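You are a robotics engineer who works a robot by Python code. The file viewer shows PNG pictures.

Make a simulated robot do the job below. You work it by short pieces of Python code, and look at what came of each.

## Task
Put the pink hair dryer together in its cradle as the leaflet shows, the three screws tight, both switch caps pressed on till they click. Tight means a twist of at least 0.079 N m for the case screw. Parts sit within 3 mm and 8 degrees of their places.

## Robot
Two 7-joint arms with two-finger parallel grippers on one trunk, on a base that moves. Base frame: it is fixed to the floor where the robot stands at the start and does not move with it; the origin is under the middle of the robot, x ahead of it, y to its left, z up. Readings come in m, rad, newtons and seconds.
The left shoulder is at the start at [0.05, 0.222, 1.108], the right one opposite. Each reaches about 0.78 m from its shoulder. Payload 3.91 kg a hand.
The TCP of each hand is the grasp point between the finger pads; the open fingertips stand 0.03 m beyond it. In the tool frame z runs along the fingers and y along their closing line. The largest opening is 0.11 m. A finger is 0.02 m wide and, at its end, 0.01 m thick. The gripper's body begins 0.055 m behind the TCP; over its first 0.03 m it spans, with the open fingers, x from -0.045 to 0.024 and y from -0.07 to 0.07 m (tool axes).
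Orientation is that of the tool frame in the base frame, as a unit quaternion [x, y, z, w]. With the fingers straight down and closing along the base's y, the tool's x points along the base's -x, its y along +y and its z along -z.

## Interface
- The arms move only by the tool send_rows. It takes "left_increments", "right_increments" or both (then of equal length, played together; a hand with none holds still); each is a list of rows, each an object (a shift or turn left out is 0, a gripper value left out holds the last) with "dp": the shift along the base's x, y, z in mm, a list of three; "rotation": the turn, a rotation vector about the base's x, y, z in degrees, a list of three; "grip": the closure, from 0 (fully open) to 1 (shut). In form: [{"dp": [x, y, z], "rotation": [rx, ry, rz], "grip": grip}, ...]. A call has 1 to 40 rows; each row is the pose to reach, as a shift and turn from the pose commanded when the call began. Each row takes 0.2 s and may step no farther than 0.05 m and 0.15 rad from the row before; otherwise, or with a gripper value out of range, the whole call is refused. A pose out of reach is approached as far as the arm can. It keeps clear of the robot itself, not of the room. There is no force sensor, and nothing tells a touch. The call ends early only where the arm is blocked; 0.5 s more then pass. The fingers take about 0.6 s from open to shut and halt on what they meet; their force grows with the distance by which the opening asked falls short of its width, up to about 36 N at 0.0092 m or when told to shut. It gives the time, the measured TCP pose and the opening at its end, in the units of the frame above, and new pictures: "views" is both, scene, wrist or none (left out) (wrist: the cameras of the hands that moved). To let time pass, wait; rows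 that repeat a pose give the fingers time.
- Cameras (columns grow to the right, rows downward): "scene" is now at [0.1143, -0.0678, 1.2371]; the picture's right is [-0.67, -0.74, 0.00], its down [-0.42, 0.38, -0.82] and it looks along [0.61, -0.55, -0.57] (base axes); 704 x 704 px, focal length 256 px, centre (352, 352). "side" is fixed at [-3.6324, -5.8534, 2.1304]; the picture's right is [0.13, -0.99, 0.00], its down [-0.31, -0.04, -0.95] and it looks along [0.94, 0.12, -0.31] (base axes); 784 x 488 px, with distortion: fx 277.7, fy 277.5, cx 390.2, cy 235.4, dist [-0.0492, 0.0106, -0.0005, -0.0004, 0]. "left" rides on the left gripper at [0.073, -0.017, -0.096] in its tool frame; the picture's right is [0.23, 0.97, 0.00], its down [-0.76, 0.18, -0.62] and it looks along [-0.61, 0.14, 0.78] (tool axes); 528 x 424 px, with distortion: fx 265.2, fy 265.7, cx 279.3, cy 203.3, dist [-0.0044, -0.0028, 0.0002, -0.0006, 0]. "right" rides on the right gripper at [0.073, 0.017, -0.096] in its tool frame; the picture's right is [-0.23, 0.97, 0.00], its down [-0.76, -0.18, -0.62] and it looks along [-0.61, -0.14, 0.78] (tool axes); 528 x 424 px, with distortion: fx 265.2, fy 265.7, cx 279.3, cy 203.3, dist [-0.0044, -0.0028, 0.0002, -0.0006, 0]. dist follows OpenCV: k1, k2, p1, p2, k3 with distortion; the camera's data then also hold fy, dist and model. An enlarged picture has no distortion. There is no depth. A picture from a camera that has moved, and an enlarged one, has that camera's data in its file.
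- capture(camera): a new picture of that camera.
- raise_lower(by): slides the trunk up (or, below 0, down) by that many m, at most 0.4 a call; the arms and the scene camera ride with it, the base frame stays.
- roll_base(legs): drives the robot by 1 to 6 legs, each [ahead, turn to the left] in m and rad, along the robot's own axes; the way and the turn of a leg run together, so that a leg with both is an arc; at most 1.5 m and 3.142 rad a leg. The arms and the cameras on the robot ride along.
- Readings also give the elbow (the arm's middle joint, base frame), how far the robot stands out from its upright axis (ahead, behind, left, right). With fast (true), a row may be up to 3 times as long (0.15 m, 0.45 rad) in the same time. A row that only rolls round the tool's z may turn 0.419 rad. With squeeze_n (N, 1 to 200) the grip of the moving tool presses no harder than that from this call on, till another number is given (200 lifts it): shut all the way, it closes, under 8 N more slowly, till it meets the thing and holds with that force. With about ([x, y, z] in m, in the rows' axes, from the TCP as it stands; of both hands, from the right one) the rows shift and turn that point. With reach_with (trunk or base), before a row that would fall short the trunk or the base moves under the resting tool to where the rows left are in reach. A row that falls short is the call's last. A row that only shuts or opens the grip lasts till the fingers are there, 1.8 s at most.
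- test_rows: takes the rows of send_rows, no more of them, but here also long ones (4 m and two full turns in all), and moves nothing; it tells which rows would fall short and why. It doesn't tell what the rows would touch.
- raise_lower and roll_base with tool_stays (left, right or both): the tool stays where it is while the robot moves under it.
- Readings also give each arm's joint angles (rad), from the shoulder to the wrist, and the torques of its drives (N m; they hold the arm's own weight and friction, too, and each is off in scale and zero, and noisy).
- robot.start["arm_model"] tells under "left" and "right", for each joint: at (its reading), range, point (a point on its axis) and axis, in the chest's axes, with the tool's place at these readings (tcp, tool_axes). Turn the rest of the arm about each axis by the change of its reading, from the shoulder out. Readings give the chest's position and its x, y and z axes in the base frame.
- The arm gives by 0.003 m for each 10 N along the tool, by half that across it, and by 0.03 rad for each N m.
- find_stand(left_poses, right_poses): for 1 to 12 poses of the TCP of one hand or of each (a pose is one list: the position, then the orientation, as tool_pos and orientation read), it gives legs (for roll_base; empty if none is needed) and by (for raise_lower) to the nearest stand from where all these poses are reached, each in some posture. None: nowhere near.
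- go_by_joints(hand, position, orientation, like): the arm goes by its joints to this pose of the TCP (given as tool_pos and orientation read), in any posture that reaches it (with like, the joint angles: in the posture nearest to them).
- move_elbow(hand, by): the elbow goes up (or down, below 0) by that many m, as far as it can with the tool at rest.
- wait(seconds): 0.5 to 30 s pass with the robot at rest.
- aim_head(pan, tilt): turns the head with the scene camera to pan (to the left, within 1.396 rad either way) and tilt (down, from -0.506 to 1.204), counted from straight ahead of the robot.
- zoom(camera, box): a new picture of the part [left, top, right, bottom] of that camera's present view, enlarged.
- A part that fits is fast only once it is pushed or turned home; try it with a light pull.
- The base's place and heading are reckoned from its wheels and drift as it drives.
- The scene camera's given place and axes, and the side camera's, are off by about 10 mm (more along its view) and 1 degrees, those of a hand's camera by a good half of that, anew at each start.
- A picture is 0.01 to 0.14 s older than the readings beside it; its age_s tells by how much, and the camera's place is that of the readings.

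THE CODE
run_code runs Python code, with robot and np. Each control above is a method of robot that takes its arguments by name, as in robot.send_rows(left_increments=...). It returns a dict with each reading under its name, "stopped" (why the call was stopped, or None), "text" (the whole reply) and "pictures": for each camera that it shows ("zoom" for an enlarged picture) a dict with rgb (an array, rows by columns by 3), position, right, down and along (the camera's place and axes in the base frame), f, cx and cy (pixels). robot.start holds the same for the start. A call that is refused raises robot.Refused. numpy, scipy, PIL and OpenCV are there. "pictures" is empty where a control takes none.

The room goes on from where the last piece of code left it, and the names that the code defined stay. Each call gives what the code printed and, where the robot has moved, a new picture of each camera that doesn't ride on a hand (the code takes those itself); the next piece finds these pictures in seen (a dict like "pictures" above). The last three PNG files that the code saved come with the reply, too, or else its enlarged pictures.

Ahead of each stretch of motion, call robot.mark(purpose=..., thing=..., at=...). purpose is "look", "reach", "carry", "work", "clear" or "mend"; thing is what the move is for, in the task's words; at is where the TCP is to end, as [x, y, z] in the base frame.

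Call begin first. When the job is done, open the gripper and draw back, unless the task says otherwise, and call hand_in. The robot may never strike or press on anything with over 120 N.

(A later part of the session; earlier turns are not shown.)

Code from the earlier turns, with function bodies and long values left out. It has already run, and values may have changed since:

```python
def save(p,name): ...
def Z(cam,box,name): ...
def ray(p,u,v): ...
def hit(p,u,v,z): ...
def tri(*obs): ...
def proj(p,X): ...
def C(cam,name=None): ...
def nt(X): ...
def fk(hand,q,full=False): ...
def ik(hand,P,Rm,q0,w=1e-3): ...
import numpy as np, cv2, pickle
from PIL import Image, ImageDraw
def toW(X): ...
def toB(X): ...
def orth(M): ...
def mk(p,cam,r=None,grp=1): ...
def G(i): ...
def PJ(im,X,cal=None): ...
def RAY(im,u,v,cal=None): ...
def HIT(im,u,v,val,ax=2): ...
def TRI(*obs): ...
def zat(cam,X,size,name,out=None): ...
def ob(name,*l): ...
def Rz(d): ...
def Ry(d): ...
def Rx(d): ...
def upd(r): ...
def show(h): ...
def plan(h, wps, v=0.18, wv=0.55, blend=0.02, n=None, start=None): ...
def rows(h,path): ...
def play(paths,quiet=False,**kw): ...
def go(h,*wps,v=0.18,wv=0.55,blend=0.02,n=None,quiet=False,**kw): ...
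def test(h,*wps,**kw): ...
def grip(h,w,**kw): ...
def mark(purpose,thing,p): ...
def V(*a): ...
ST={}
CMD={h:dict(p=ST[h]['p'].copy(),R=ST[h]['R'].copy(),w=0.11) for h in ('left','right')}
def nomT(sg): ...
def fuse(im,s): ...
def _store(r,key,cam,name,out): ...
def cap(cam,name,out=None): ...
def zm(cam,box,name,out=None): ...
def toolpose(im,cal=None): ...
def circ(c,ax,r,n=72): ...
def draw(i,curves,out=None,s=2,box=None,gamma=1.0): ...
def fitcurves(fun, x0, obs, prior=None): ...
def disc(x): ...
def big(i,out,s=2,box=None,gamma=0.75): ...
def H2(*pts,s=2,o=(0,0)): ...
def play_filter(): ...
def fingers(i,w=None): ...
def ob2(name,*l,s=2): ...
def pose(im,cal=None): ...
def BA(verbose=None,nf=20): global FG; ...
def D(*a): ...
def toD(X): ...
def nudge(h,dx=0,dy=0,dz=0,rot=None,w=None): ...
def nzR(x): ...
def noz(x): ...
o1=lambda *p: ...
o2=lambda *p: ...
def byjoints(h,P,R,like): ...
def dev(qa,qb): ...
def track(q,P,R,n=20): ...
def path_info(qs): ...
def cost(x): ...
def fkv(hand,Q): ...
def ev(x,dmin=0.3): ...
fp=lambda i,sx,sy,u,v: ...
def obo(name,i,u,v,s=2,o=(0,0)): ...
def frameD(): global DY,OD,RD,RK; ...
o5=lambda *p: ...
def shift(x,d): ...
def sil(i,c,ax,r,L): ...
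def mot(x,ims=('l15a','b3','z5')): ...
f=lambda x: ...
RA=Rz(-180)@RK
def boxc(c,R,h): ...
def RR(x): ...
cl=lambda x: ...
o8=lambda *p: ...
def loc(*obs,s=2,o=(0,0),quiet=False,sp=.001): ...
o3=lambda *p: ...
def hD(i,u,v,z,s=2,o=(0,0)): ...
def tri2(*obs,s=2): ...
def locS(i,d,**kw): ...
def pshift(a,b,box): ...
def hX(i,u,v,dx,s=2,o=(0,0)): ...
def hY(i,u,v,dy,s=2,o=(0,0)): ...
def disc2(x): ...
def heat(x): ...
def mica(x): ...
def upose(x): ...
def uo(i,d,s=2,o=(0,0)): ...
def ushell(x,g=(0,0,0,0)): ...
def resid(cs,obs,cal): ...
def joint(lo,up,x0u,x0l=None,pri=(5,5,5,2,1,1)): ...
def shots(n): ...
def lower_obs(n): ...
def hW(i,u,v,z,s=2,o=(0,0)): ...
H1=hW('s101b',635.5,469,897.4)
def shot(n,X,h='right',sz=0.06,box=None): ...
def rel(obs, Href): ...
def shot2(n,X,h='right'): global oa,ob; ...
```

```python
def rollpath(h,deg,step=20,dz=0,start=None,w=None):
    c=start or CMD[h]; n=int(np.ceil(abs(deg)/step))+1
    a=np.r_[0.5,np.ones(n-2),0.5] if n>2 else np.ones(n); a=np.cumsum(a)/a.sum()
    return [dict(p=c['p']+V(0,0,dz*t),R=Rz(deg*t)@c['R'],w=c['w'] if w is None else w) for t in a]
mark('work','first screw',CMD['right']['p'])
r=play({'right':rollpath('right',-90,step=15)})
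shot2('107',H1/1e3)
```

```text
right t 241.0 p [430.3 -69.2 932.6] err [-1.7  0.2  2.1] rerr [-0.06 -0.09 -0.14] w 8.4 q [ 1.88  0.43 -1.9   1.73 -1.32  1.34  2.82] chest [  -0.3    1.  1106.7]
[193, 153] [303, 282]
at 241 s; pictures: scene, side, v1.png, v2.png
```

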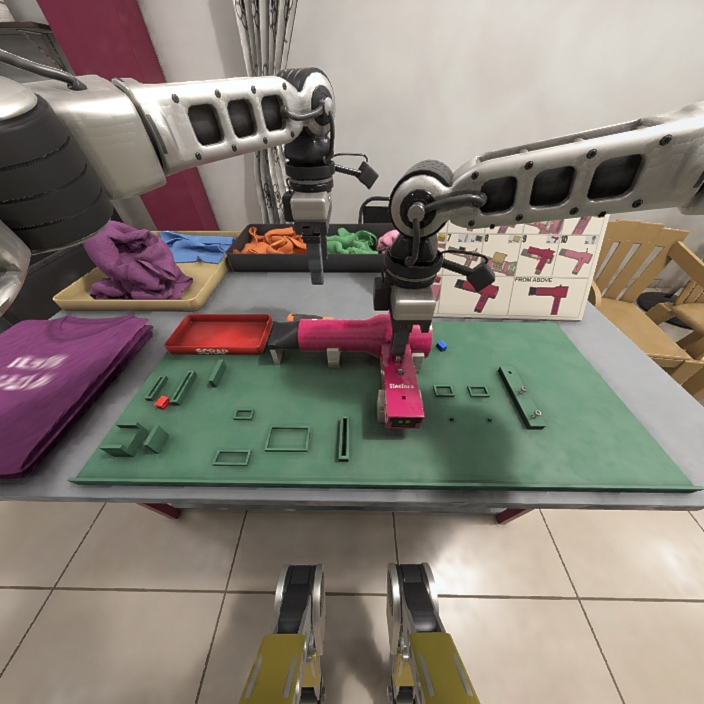

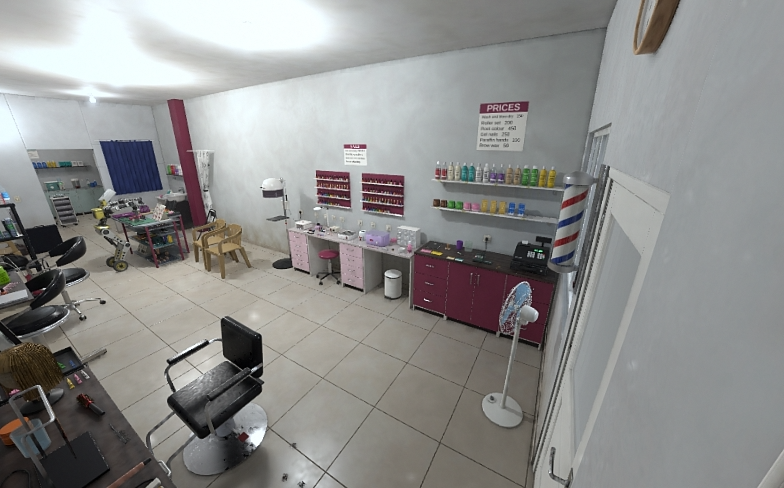

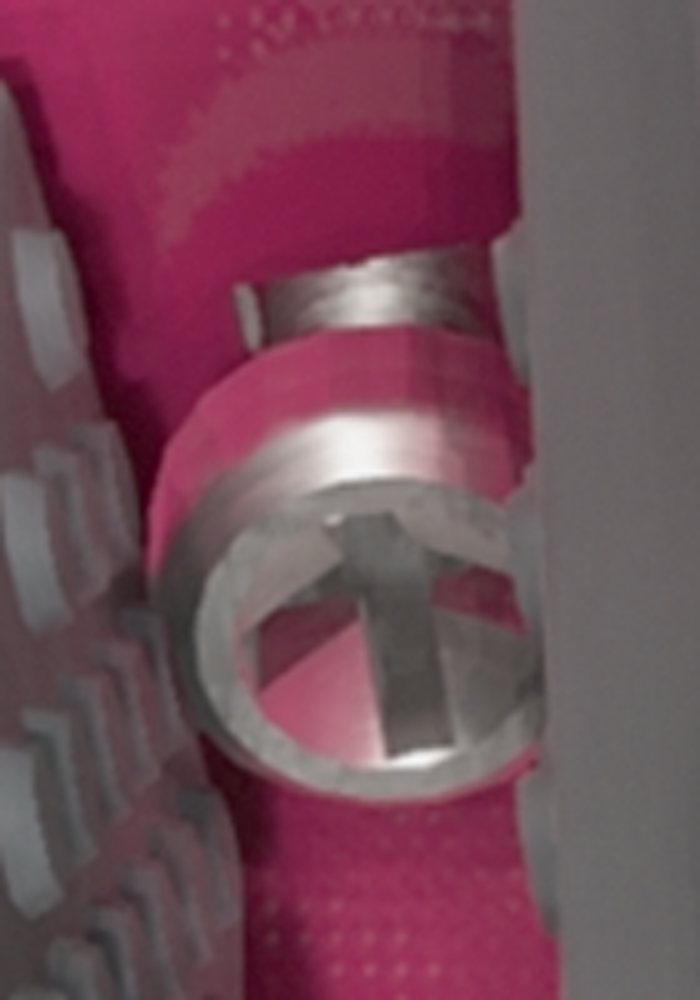

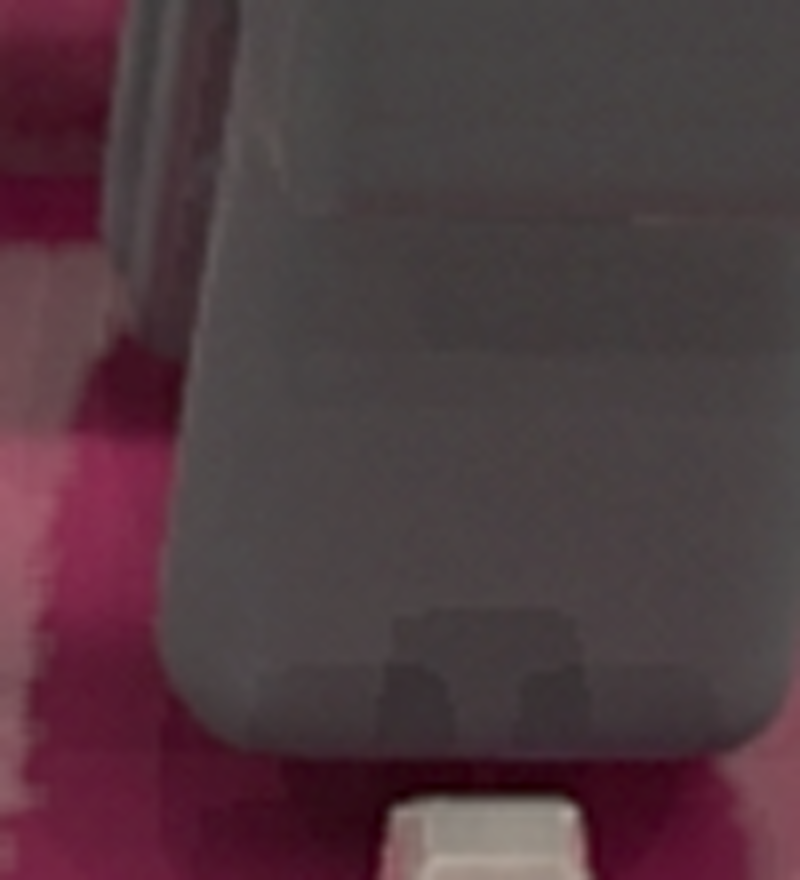

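```python
mark('clear','first screw',V(432,-69.4,960))
c=CMD['right']
r=play({'right':[dict(p=c['p']+V(0,0,1),R=c['R'],w=0.016),dict(p=c['p']+V(0,0,2),R=c['R'],w=0.016)]})
mark('reach','second screw',V(338.5,-277,883))
Rm=Rz(45)@CMD['right']['R']
r=go('right',(V(431,-69.4,962),CMD['right']['R'],0.016),(V(385,-175,962),Rm,0.022),(V(338.5,-277.2,930),RA,0.024),(V(338.5,-277.2,894),RA,0.024),v=0.18,wv=0.7)
zat('right',V(337.9,-278,856),0.05,'r108'); draw('r108',fingers('r108')+[V(337.9,-278,858.2)],'v1.png',s=2,gamma=.75)
zm('scene',[340,312,465,437],'s108b'); big('s108b','v2.png',s=2)
big('s108b','v3.png',s=10,box=[270,170,370,270])
```

```text
right t 241.6 p [432.3 -68.3 932.1] err [ 0.3  1.1 -0.4] rerr [-0.06 -0.09 -0.14] w 15.9 q [ 1.88  0.42 -1.9   1.73 -1.32  1.34  2.82] chest [   0.     1.  1106.7]
right t 245.0 p [ 338.2 -278.7  893.8] err [-0.3 -1.5 -0.2] rerr [ 0.23  0.04 -0.16] w 22.9 q [ 1.82  1.26 -1.95  2.23 -1.59  1.41  0.98] chest [  -0.4    0.2 1109.4]
at 245 s; pictures: scene, side, v1.png, v2.png, v3.png
```

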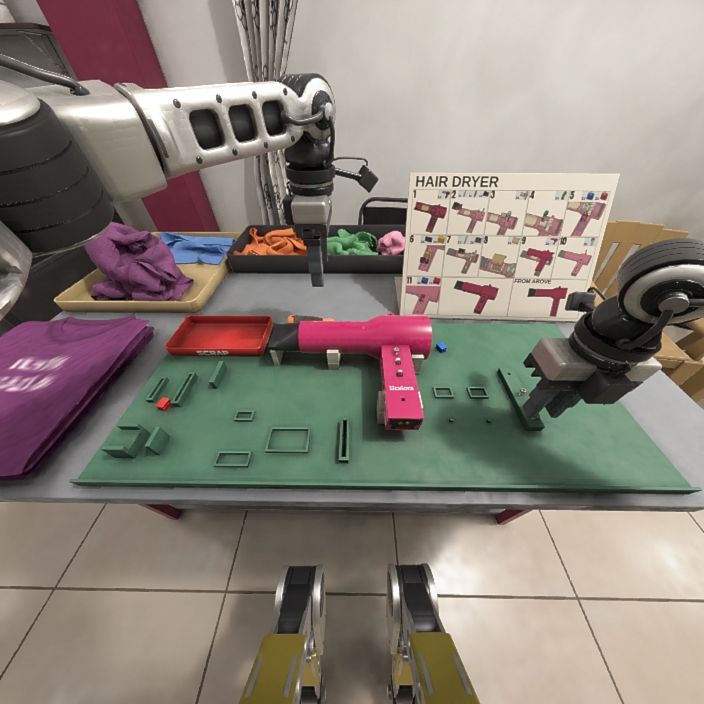

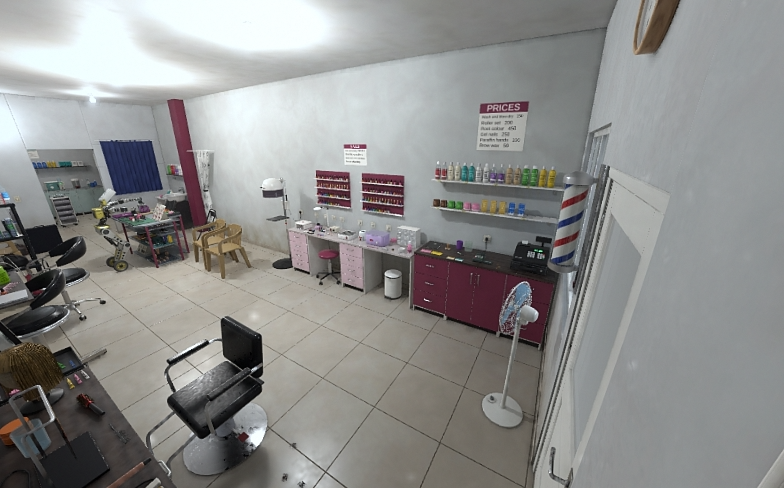

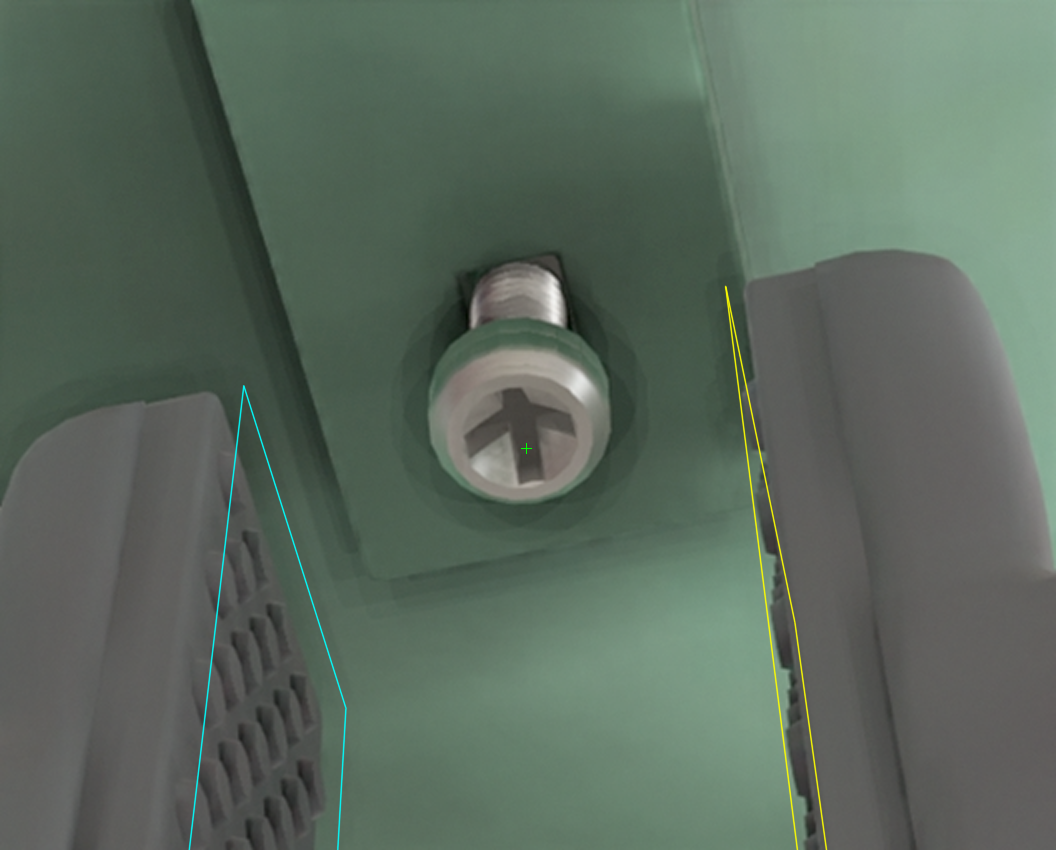

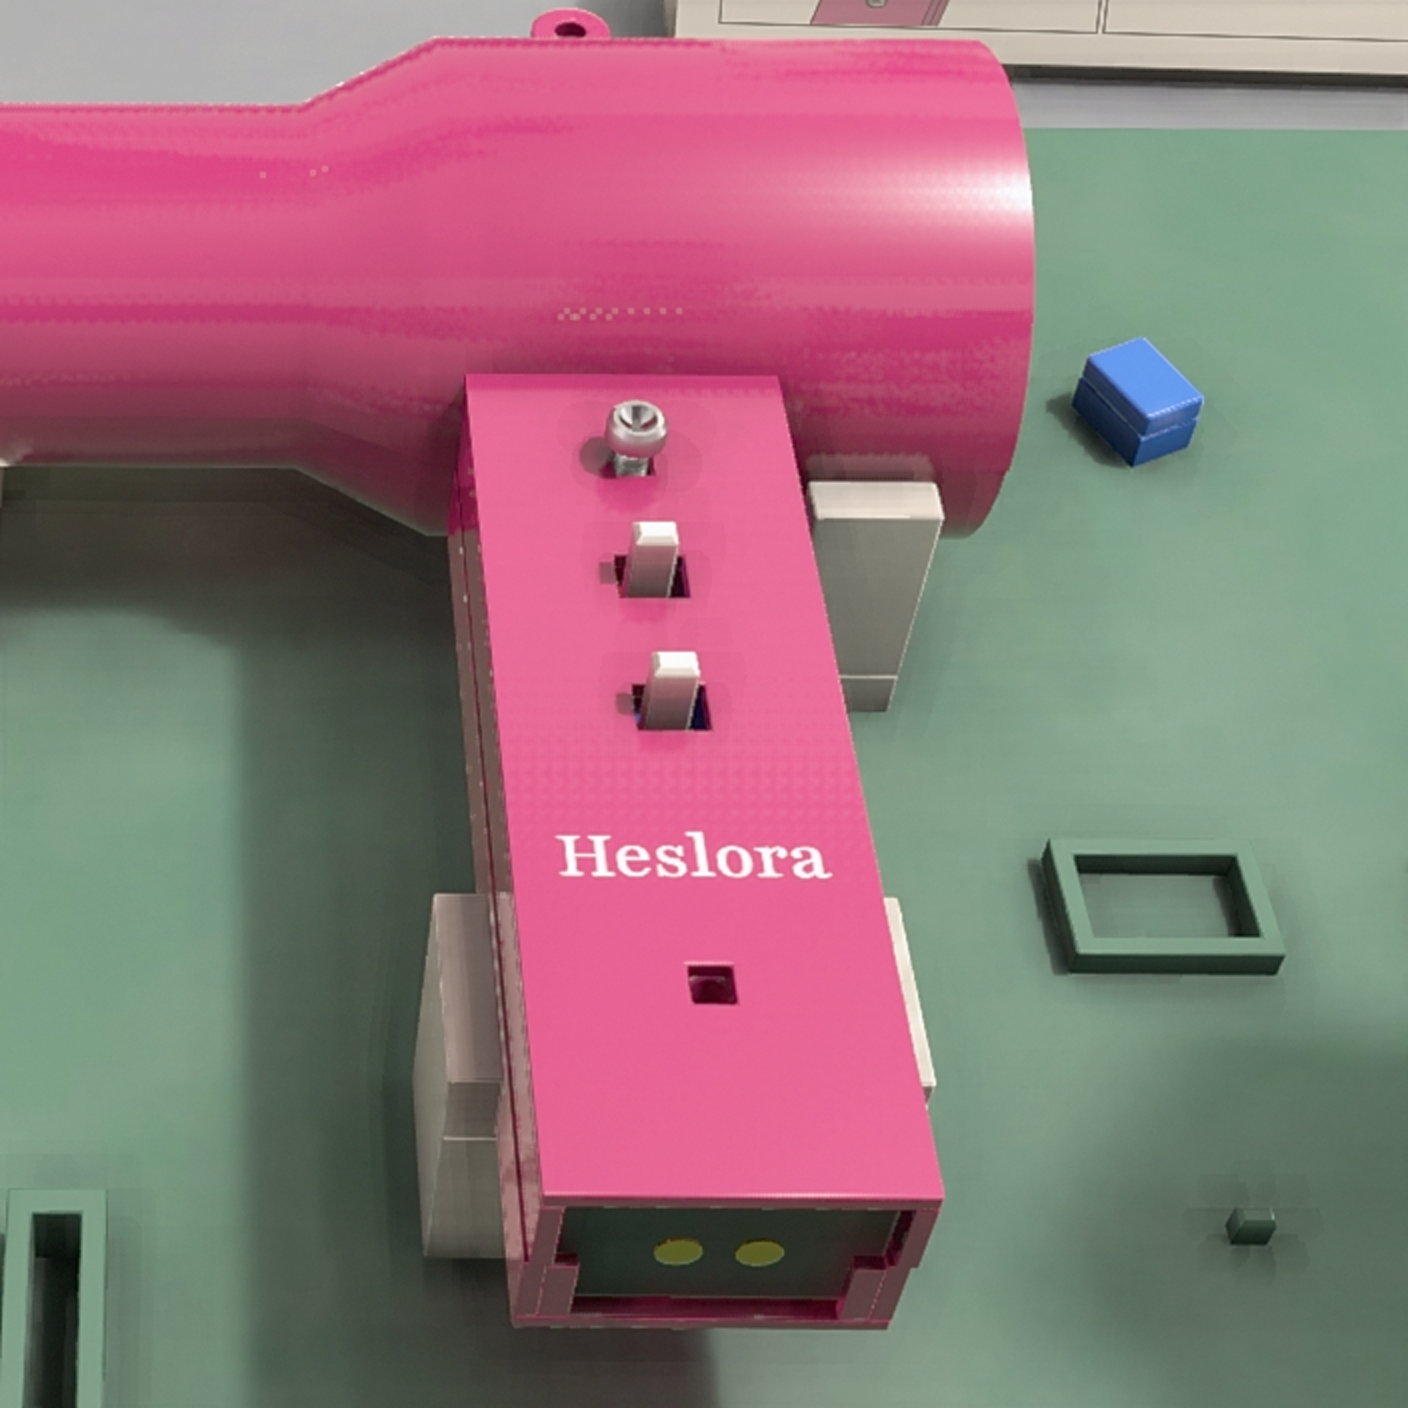

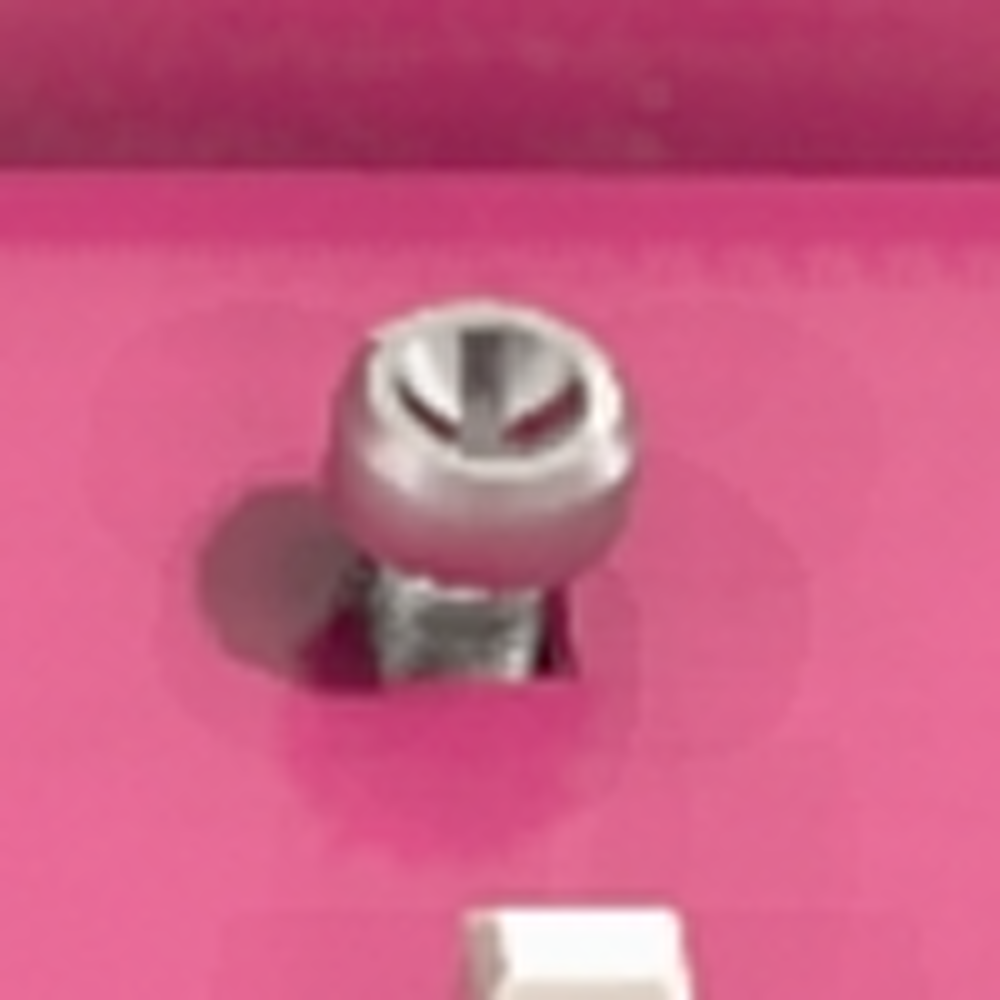

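```python
a=draw('s101b',[],None,s=5,box=[230,540,490,690],gamma=.7); b=draw('s108b',[],None,s=5,box=[230,537,490,687],gamma=.7)
Image.fromarray(np.vstack([a,b])).save('v1.png')
print(PJ('r108',np.atleast_2d(V(340,-90,881))))
cap('right','R108'); print(PJ('R108',np.array([V(340,-90,881),V(420,-92,881),V(310,-90,881)])))
big('R108','v2.png',s=2)
print('screw3',hW('r108',521,432,858.2).round(2)); p,R=toolpose('r108'); print(p*1e3, (R.T@(hW('r108',521,432,858.2)/1e3-p)*1e3).round(2))
zm('scene',[240,290,357,407],'s108a'); big('s108a','v3.png',s=2)
```

```text
[[-1463.5016   699.9934]]
[[  -2.4442  248.7822]
 [-144.4841  134.1304]
 [  34.788   276.9617]]
screw3 [ 338.84 -277.96  858.2 ]
[ 338.0623 -278.0875  893.9299] [ 0.79 -0.02 35.73]
at 245 s; pictures: v1.png, v2.png, v3.png
```

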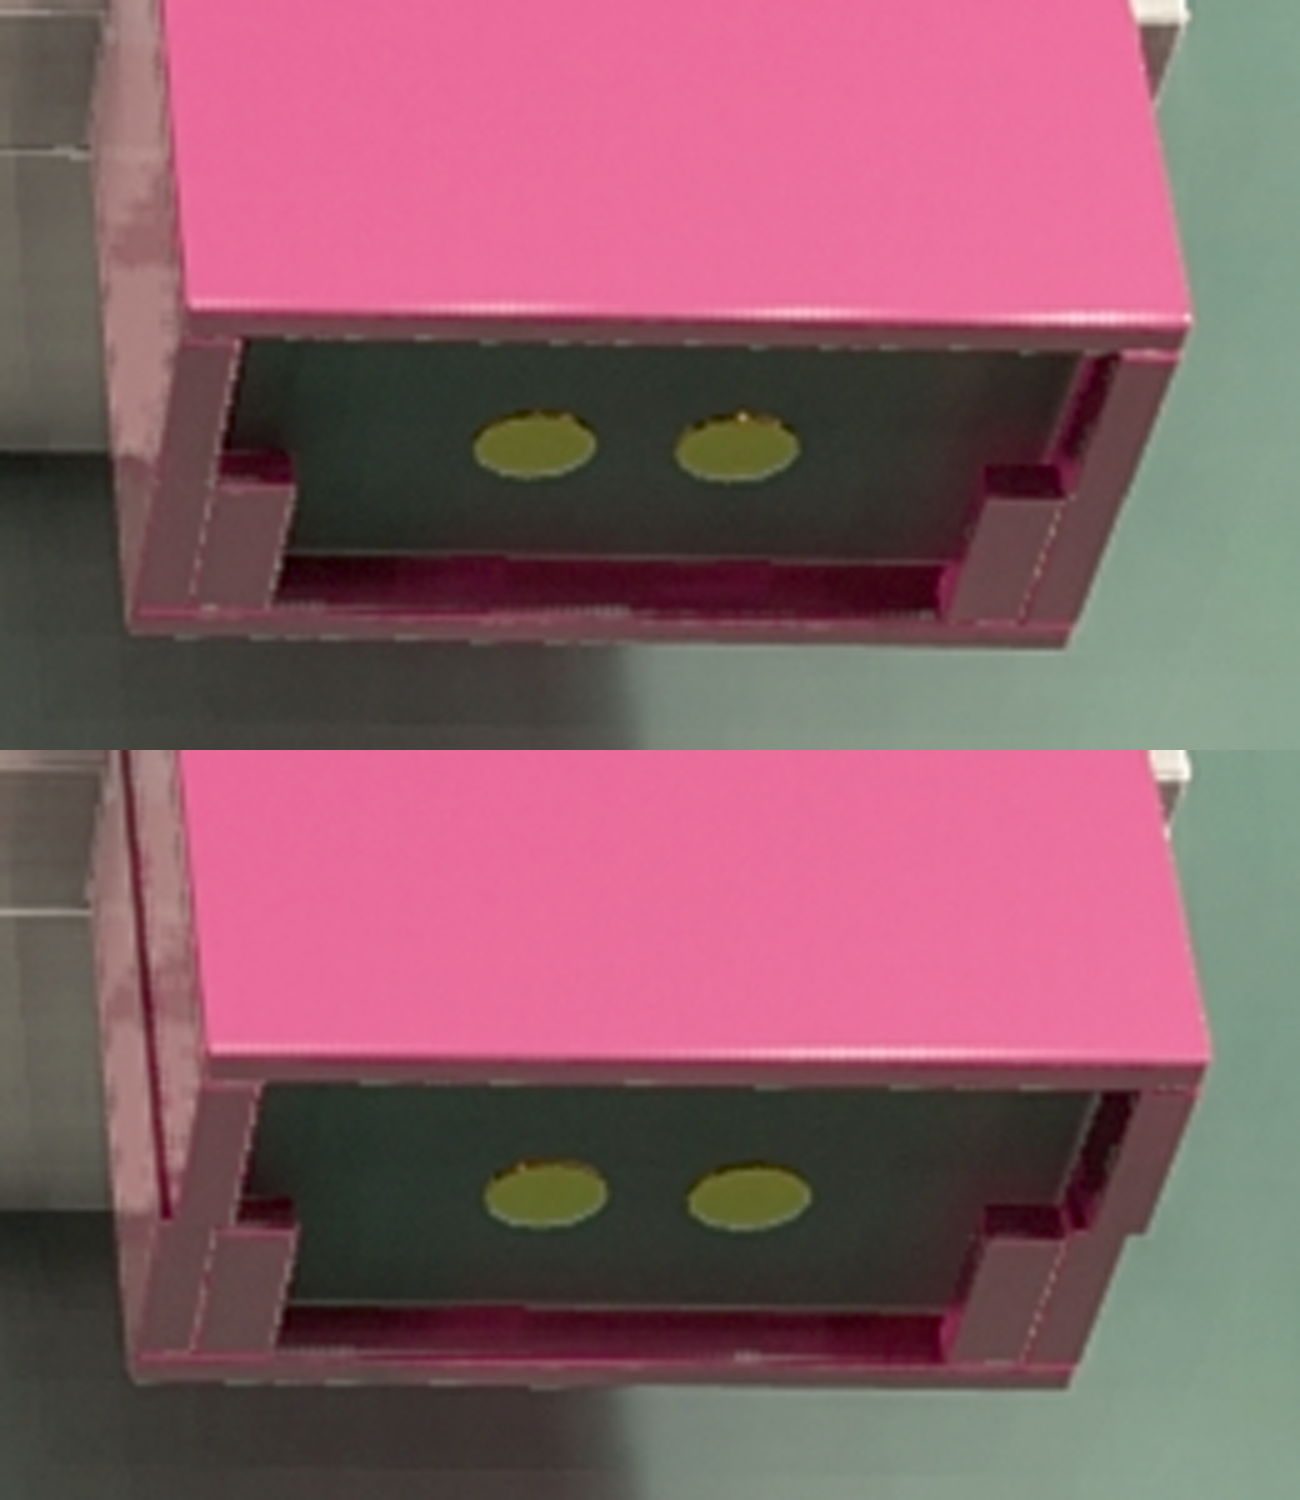

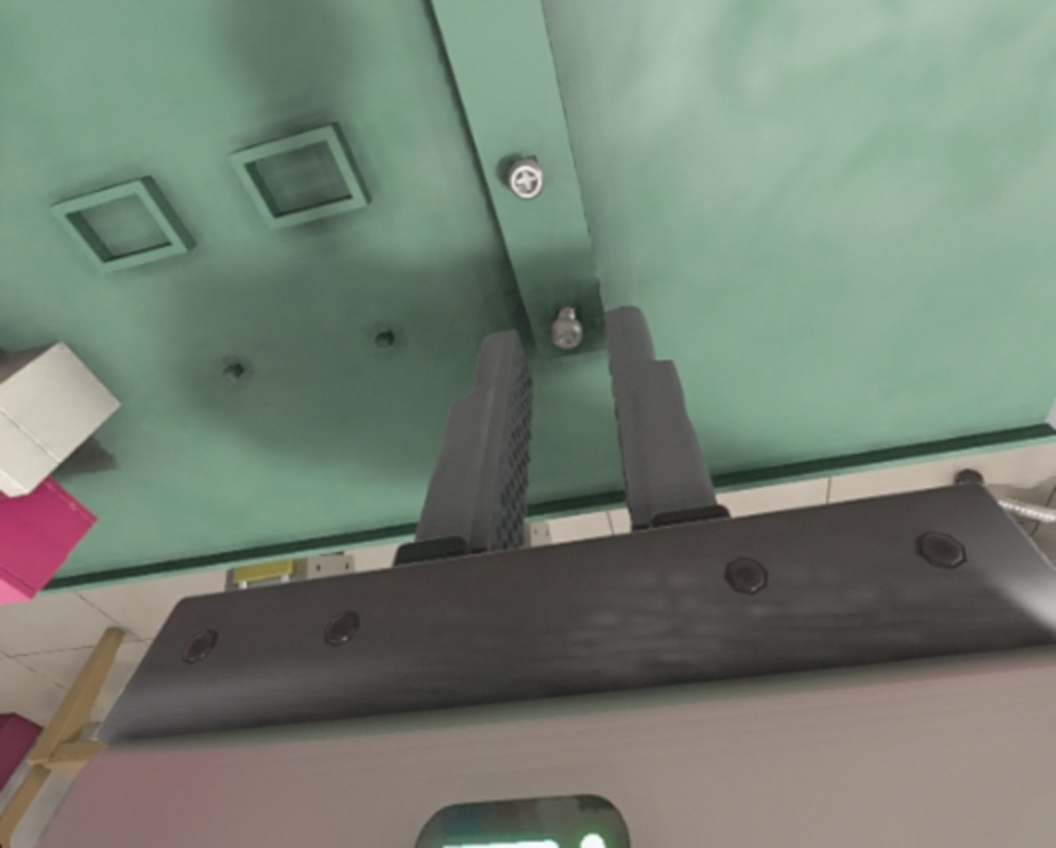

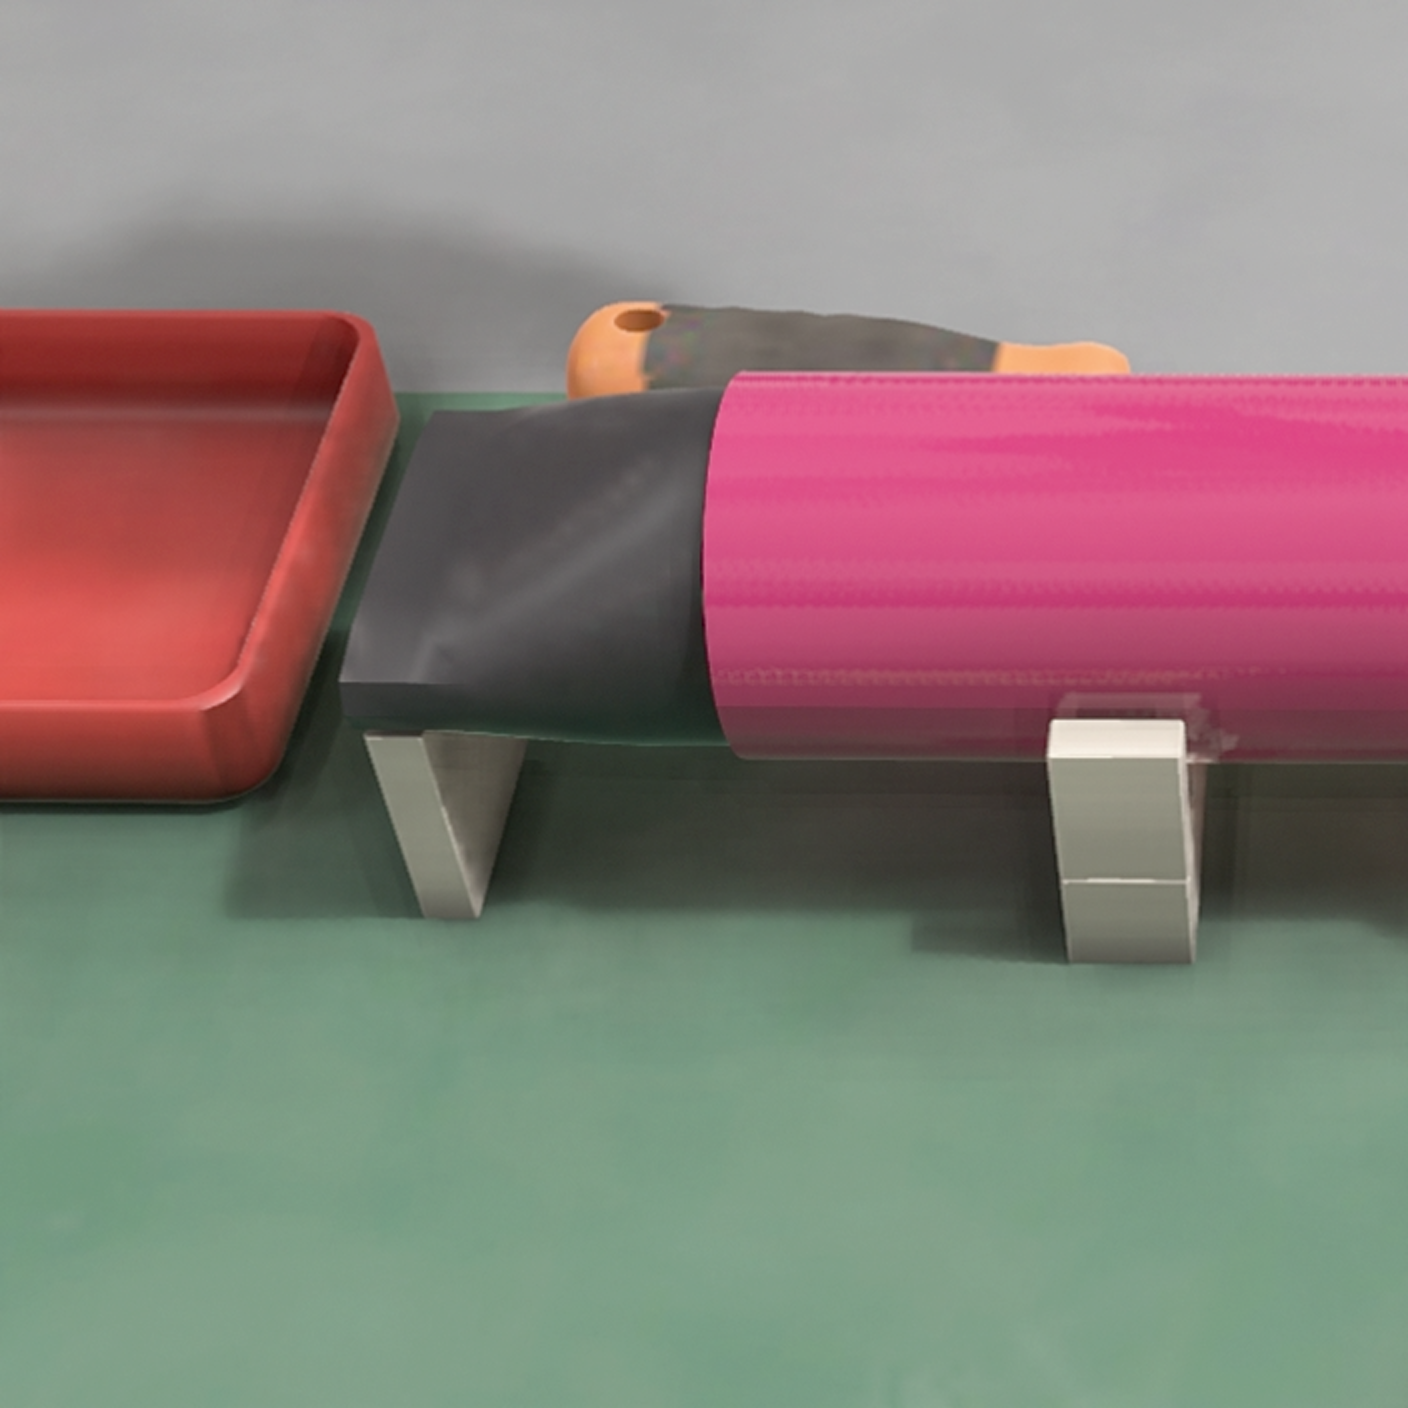

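```python
def headh(i,edge,head,s,o):
    E=hW(i,*edge,897.4,s=s,o=o); xh=E[0]+2.9
    uu,vv=H2(head,s=s,o=o)[0]; X=HIT(i,uu,vv,xh/1e3,ax=0)*1e3
    print('edge',E.round(2),'head',X.round(2),'proud',(X[2]-897.4).round(2)); return X
headh('s108b',(482,682),(493,388),10,(270,170)); headh('s106',(436,630),(462,378),8,(301,282))
H4=hW('s108b',711.5,984,897.4); H1=hW('s108b',635,461.5,897.4); HE=hW('s108b',571,31,897.4); print(H1.round(1),H4.round(1),HE.round(1))
r=go('right',(V(339.0,-277.2,882.8),RA,0.020),v=0.05)
r=grip('right',0.0,squeeze_n=15)
zat('right',V(338.5,-278,856),0.05,'r109'); draw('r109',fingers('r109'),'v3.png',s=2,gamma=.75)
if 0.007<ST['right']['w']<0.0095:
    mark('carry','second screw',V(H4[0],H4[1],933))
    r=go('right',V(339.0,-277.4,903),v=0.05)
    r=go('right',V(339,-277.4,930),V(340,-200,966),V(H4[0],H4[1]-0.3,966),V(H4[0],H4[1]-0.3,951),v=0.16,blend=0.015)
    shot2('110',H4/1e3)
```

```text
edge [429.72 -69.16 897.4 ] head [432.62 -68.73 906.88] proud 9.48
edge [428.85 -70.03 897.4 ] head [431.75 -70.15 907.  ] proud 9.6
[432.7 -69.4 897.4] [340.5 -67.2 897.4] [537.1 -71.7 897.4]
right t 246.1 p [ 339.7 -278.3  883.8] err [ 0.7 -1.1  1. ] rerr [ 0.09  0.13 -0.16] w 19.7 q [ 1.79  1.25 -1.96  2.22 -1.62  1.38  0.98] chest [  -0.4    0.3 1109.3]
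right t 247.1 p [ 339.6 -278.3  883.8] err [ 0.6 -1.1  1. ] rerr [ 0.09  0.13 -0.16] w 8.0 q [ 1.79  1.25 -1.96  2.22 -1.62  1.38  0.98] chest [  -0.4    0.3 1109.3]
right t 248.5 p [ 339.  -278.1  903.1] err [-0.  -0.7  0.1] rerr [ 0.09  0.13 -0.16] w 8.0 q [ 1.83  1.26 -1.93  2.22 -1.57  1.44  0.97] chest [  -0.4    0.3 1109.3]
right t 251.1 p [340.7 -69.  952.8] err [ 0.2 -1.5  1.8] rerr [ 0.09  0.13 -0.16] w 8.0 q [ 1.88  0.52 -1.78  2.08 -1.35  1.4   1.54] chest [   0.8    1.8 1108.6]
[191, 152] [300, 281]
at 251 s; pictures: scene, side, v3.png, v1.png, v2.png
```

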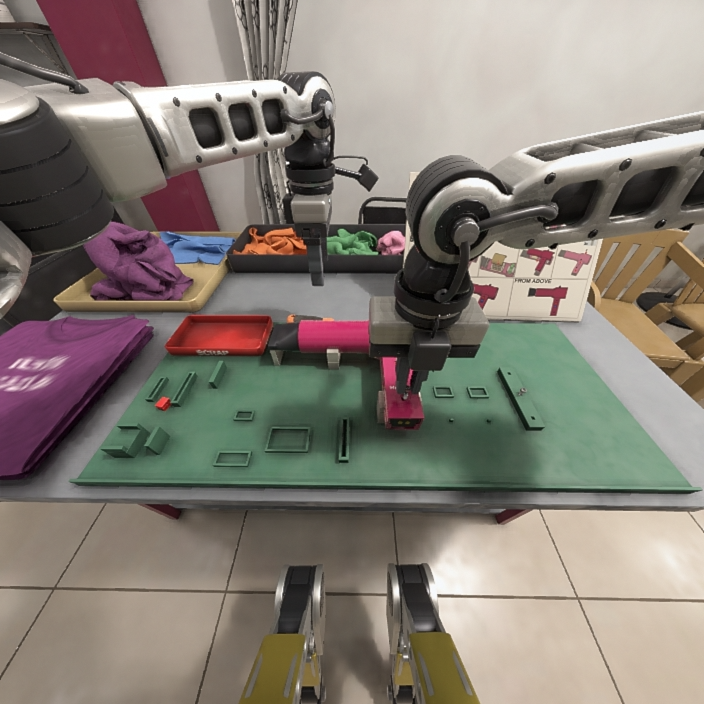

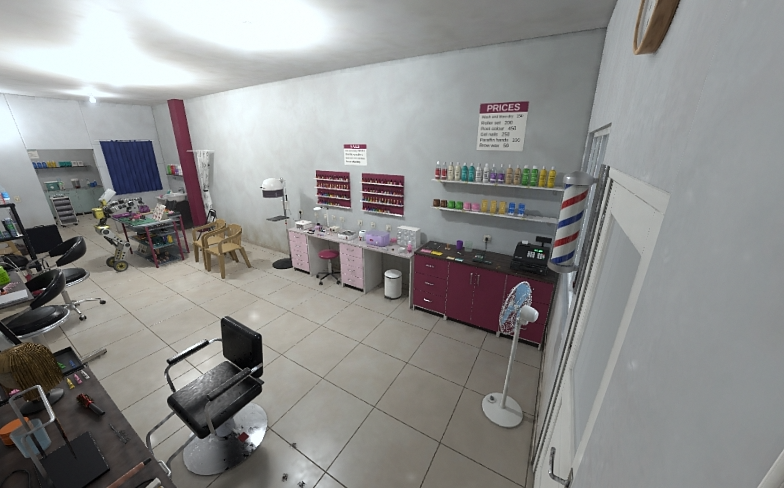

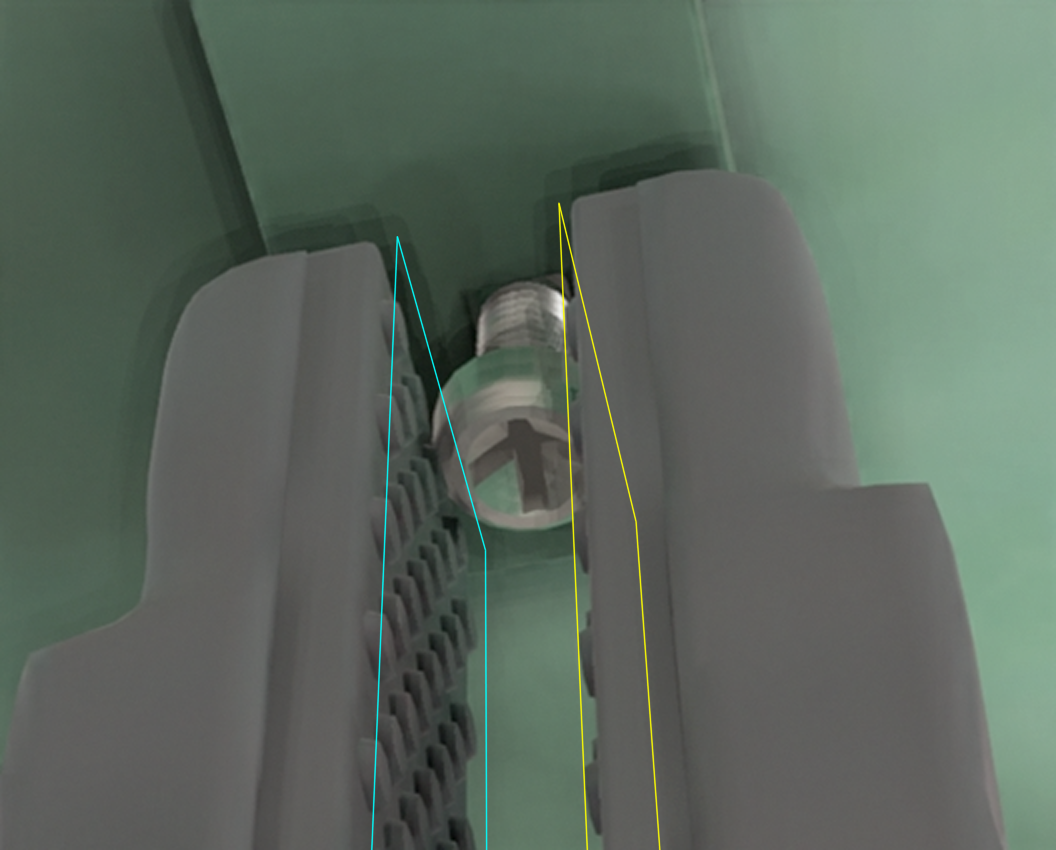

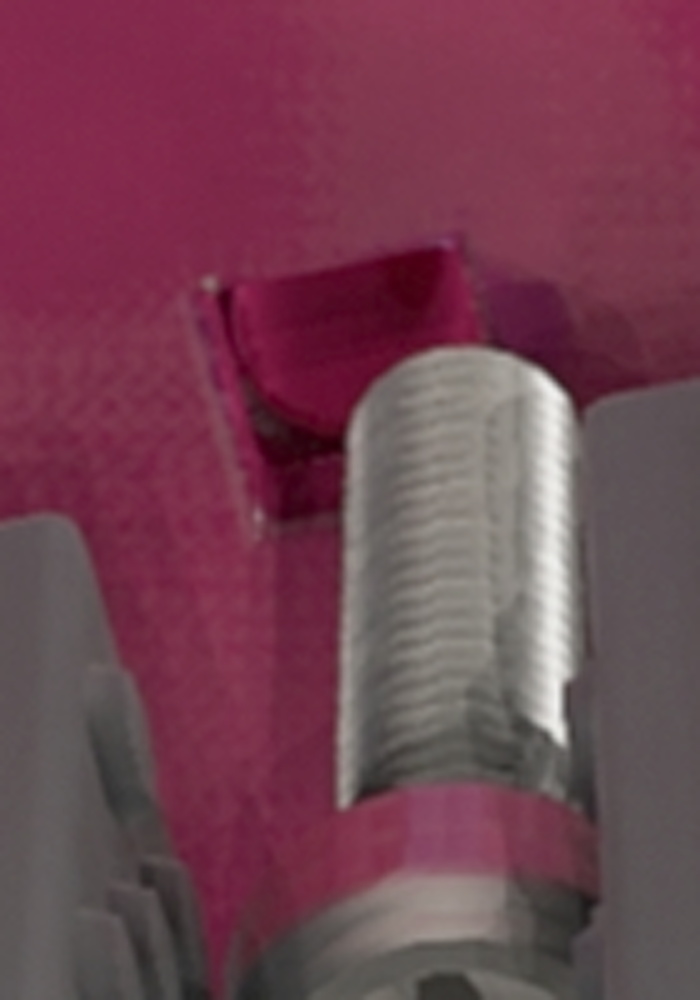

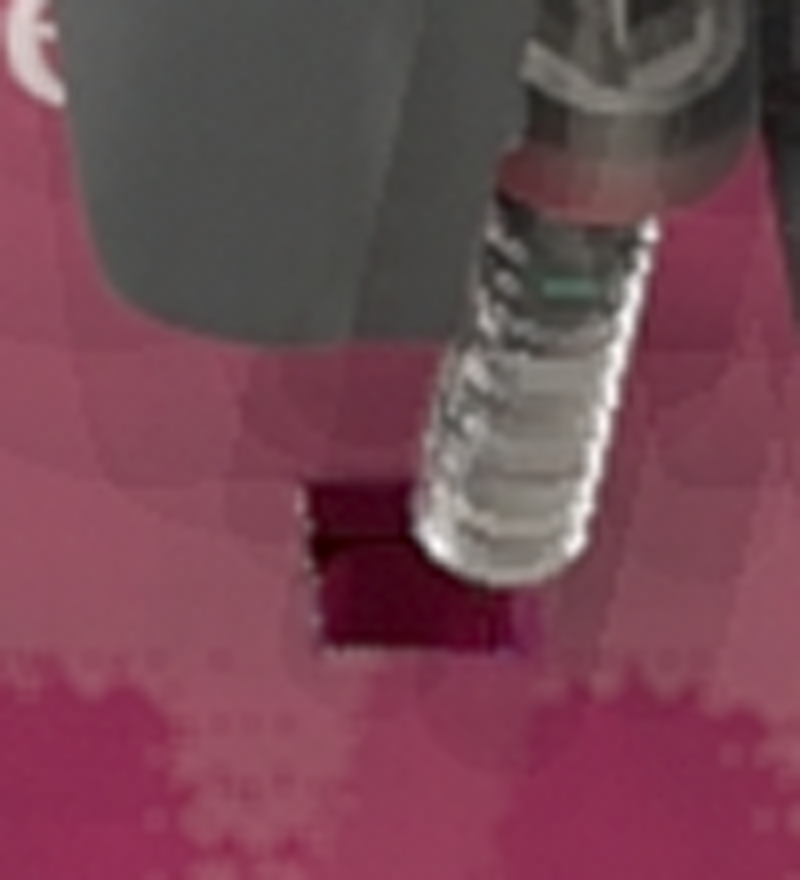

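```python
def relc(n,hr,tr,hs,ts,H,h='r'):
    d=rel([(h+n,hr,tr,5,tuple(oa)),('s'+n,hs,ts,8,tuple(ob))],H/1e3); print('tip',d.round(2)); return d
d=relc('110',(362,385),(461,451),(414,568),(500,513),H4)
r=go('right',CMD['right']['p']+V(-d[0],-d[1],-d[2]+0.7),v=0.02)
shot2('111',H4/1e3)
```

```text
tip [-0.32 -2.09  3.31]
right t 251.8 p [342.6 -65.7 949.1] err [ 1.7 -0.3  0.7] rerr [ 0.09  0.13 -0.16] w 8.0 q [ 1.88  0.51 -1.78  2.08 -1.36  1.39  1.54] chest [   0.8    1.8 1108.6]
[195, 152] [300, 281]
at 252 s; pictures: scene, side, v1.png, v2.png
```

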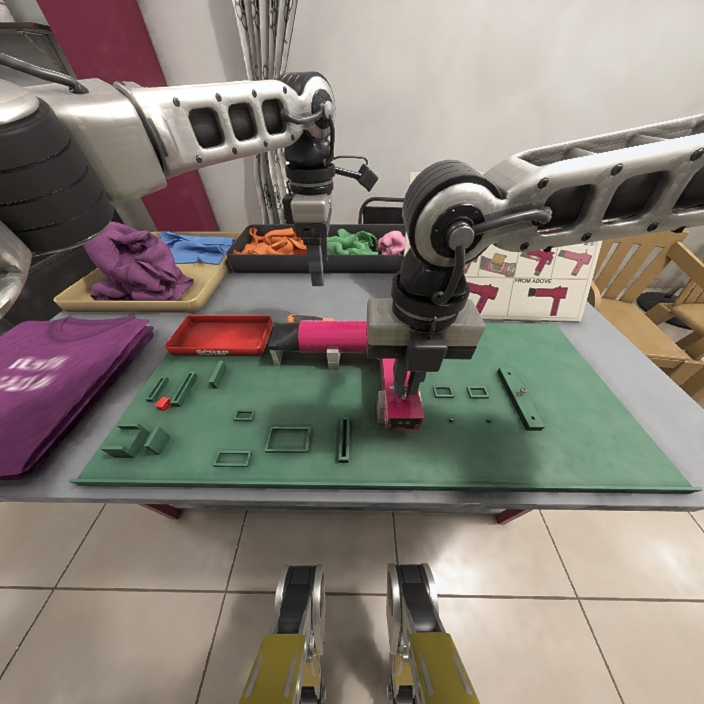

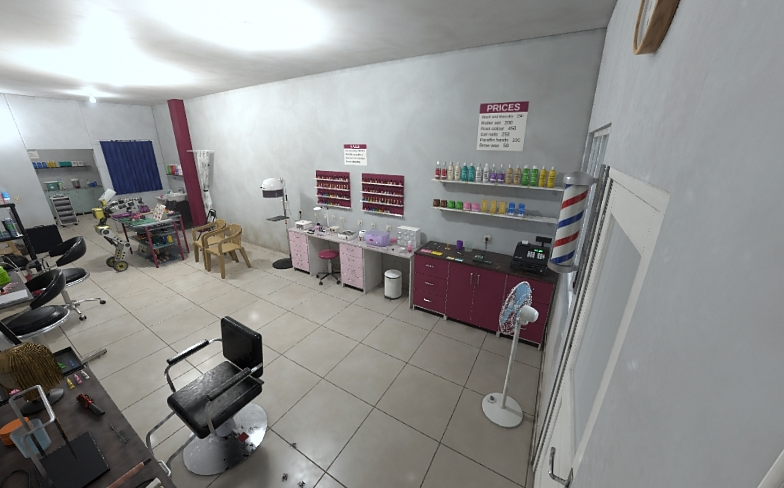

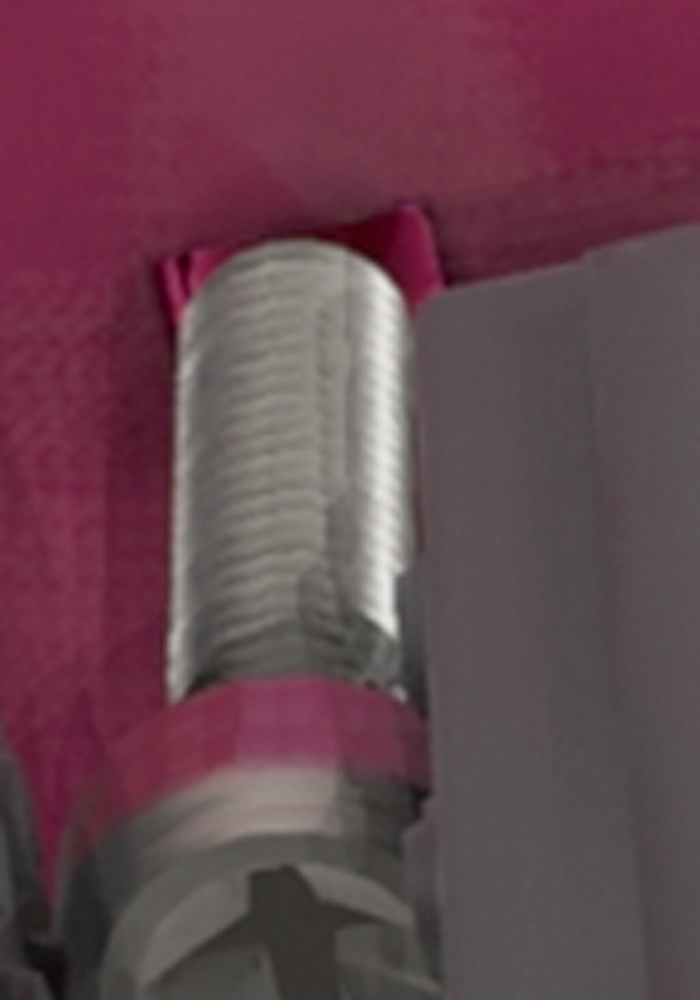

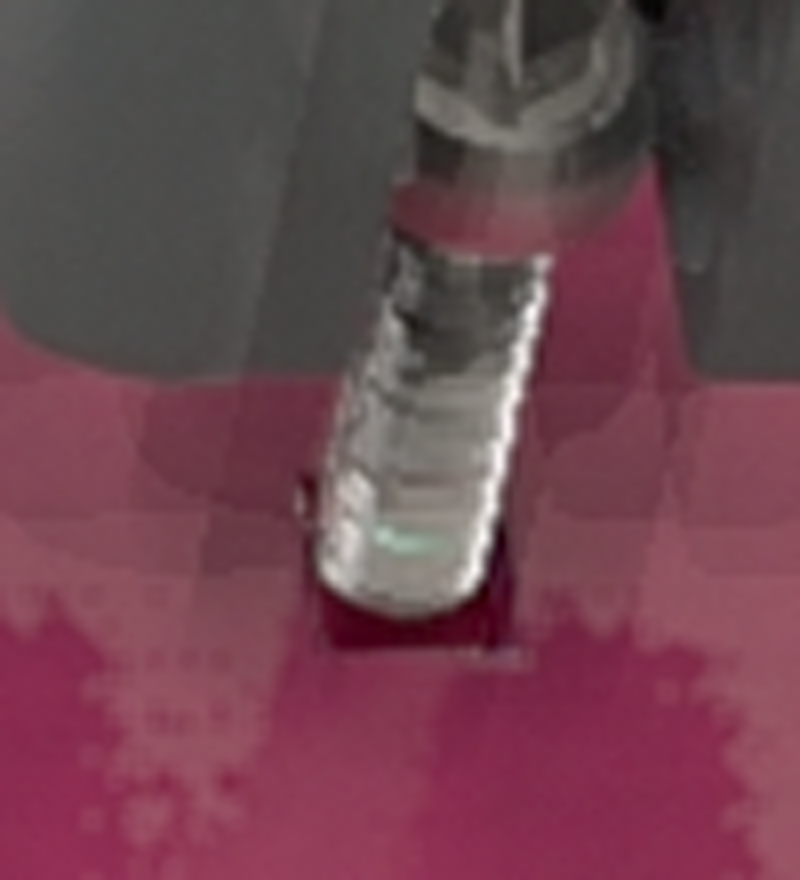

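```python
d=relc('111',(317,355),(291,343),(414,568),(401,546),H4)
r=go('right',CMD['right']['p']+V(-d[0],-d[1],-1.0),CMD['right']['p']+V(-d[0],-d[1],-6),v=0.012,blend=0.0005)
shot2('112',H4/1e3)
```

```text
tip [0.59 0.42 0.32]
right t 252.9 p [340.2 -65.5 943.2] err [-0.   0.3  0.8] rerr [ 0.09  0.13 -0.16] w 8.0 q [ 1.88  0.5  -1.81  2.08 -1.38  1.36  1.55] chest [   1.6    0.8 1109.4]
[194, 152] [302, 281]
at 253 s; pictures: scene, side, v1.png, v2.png
```

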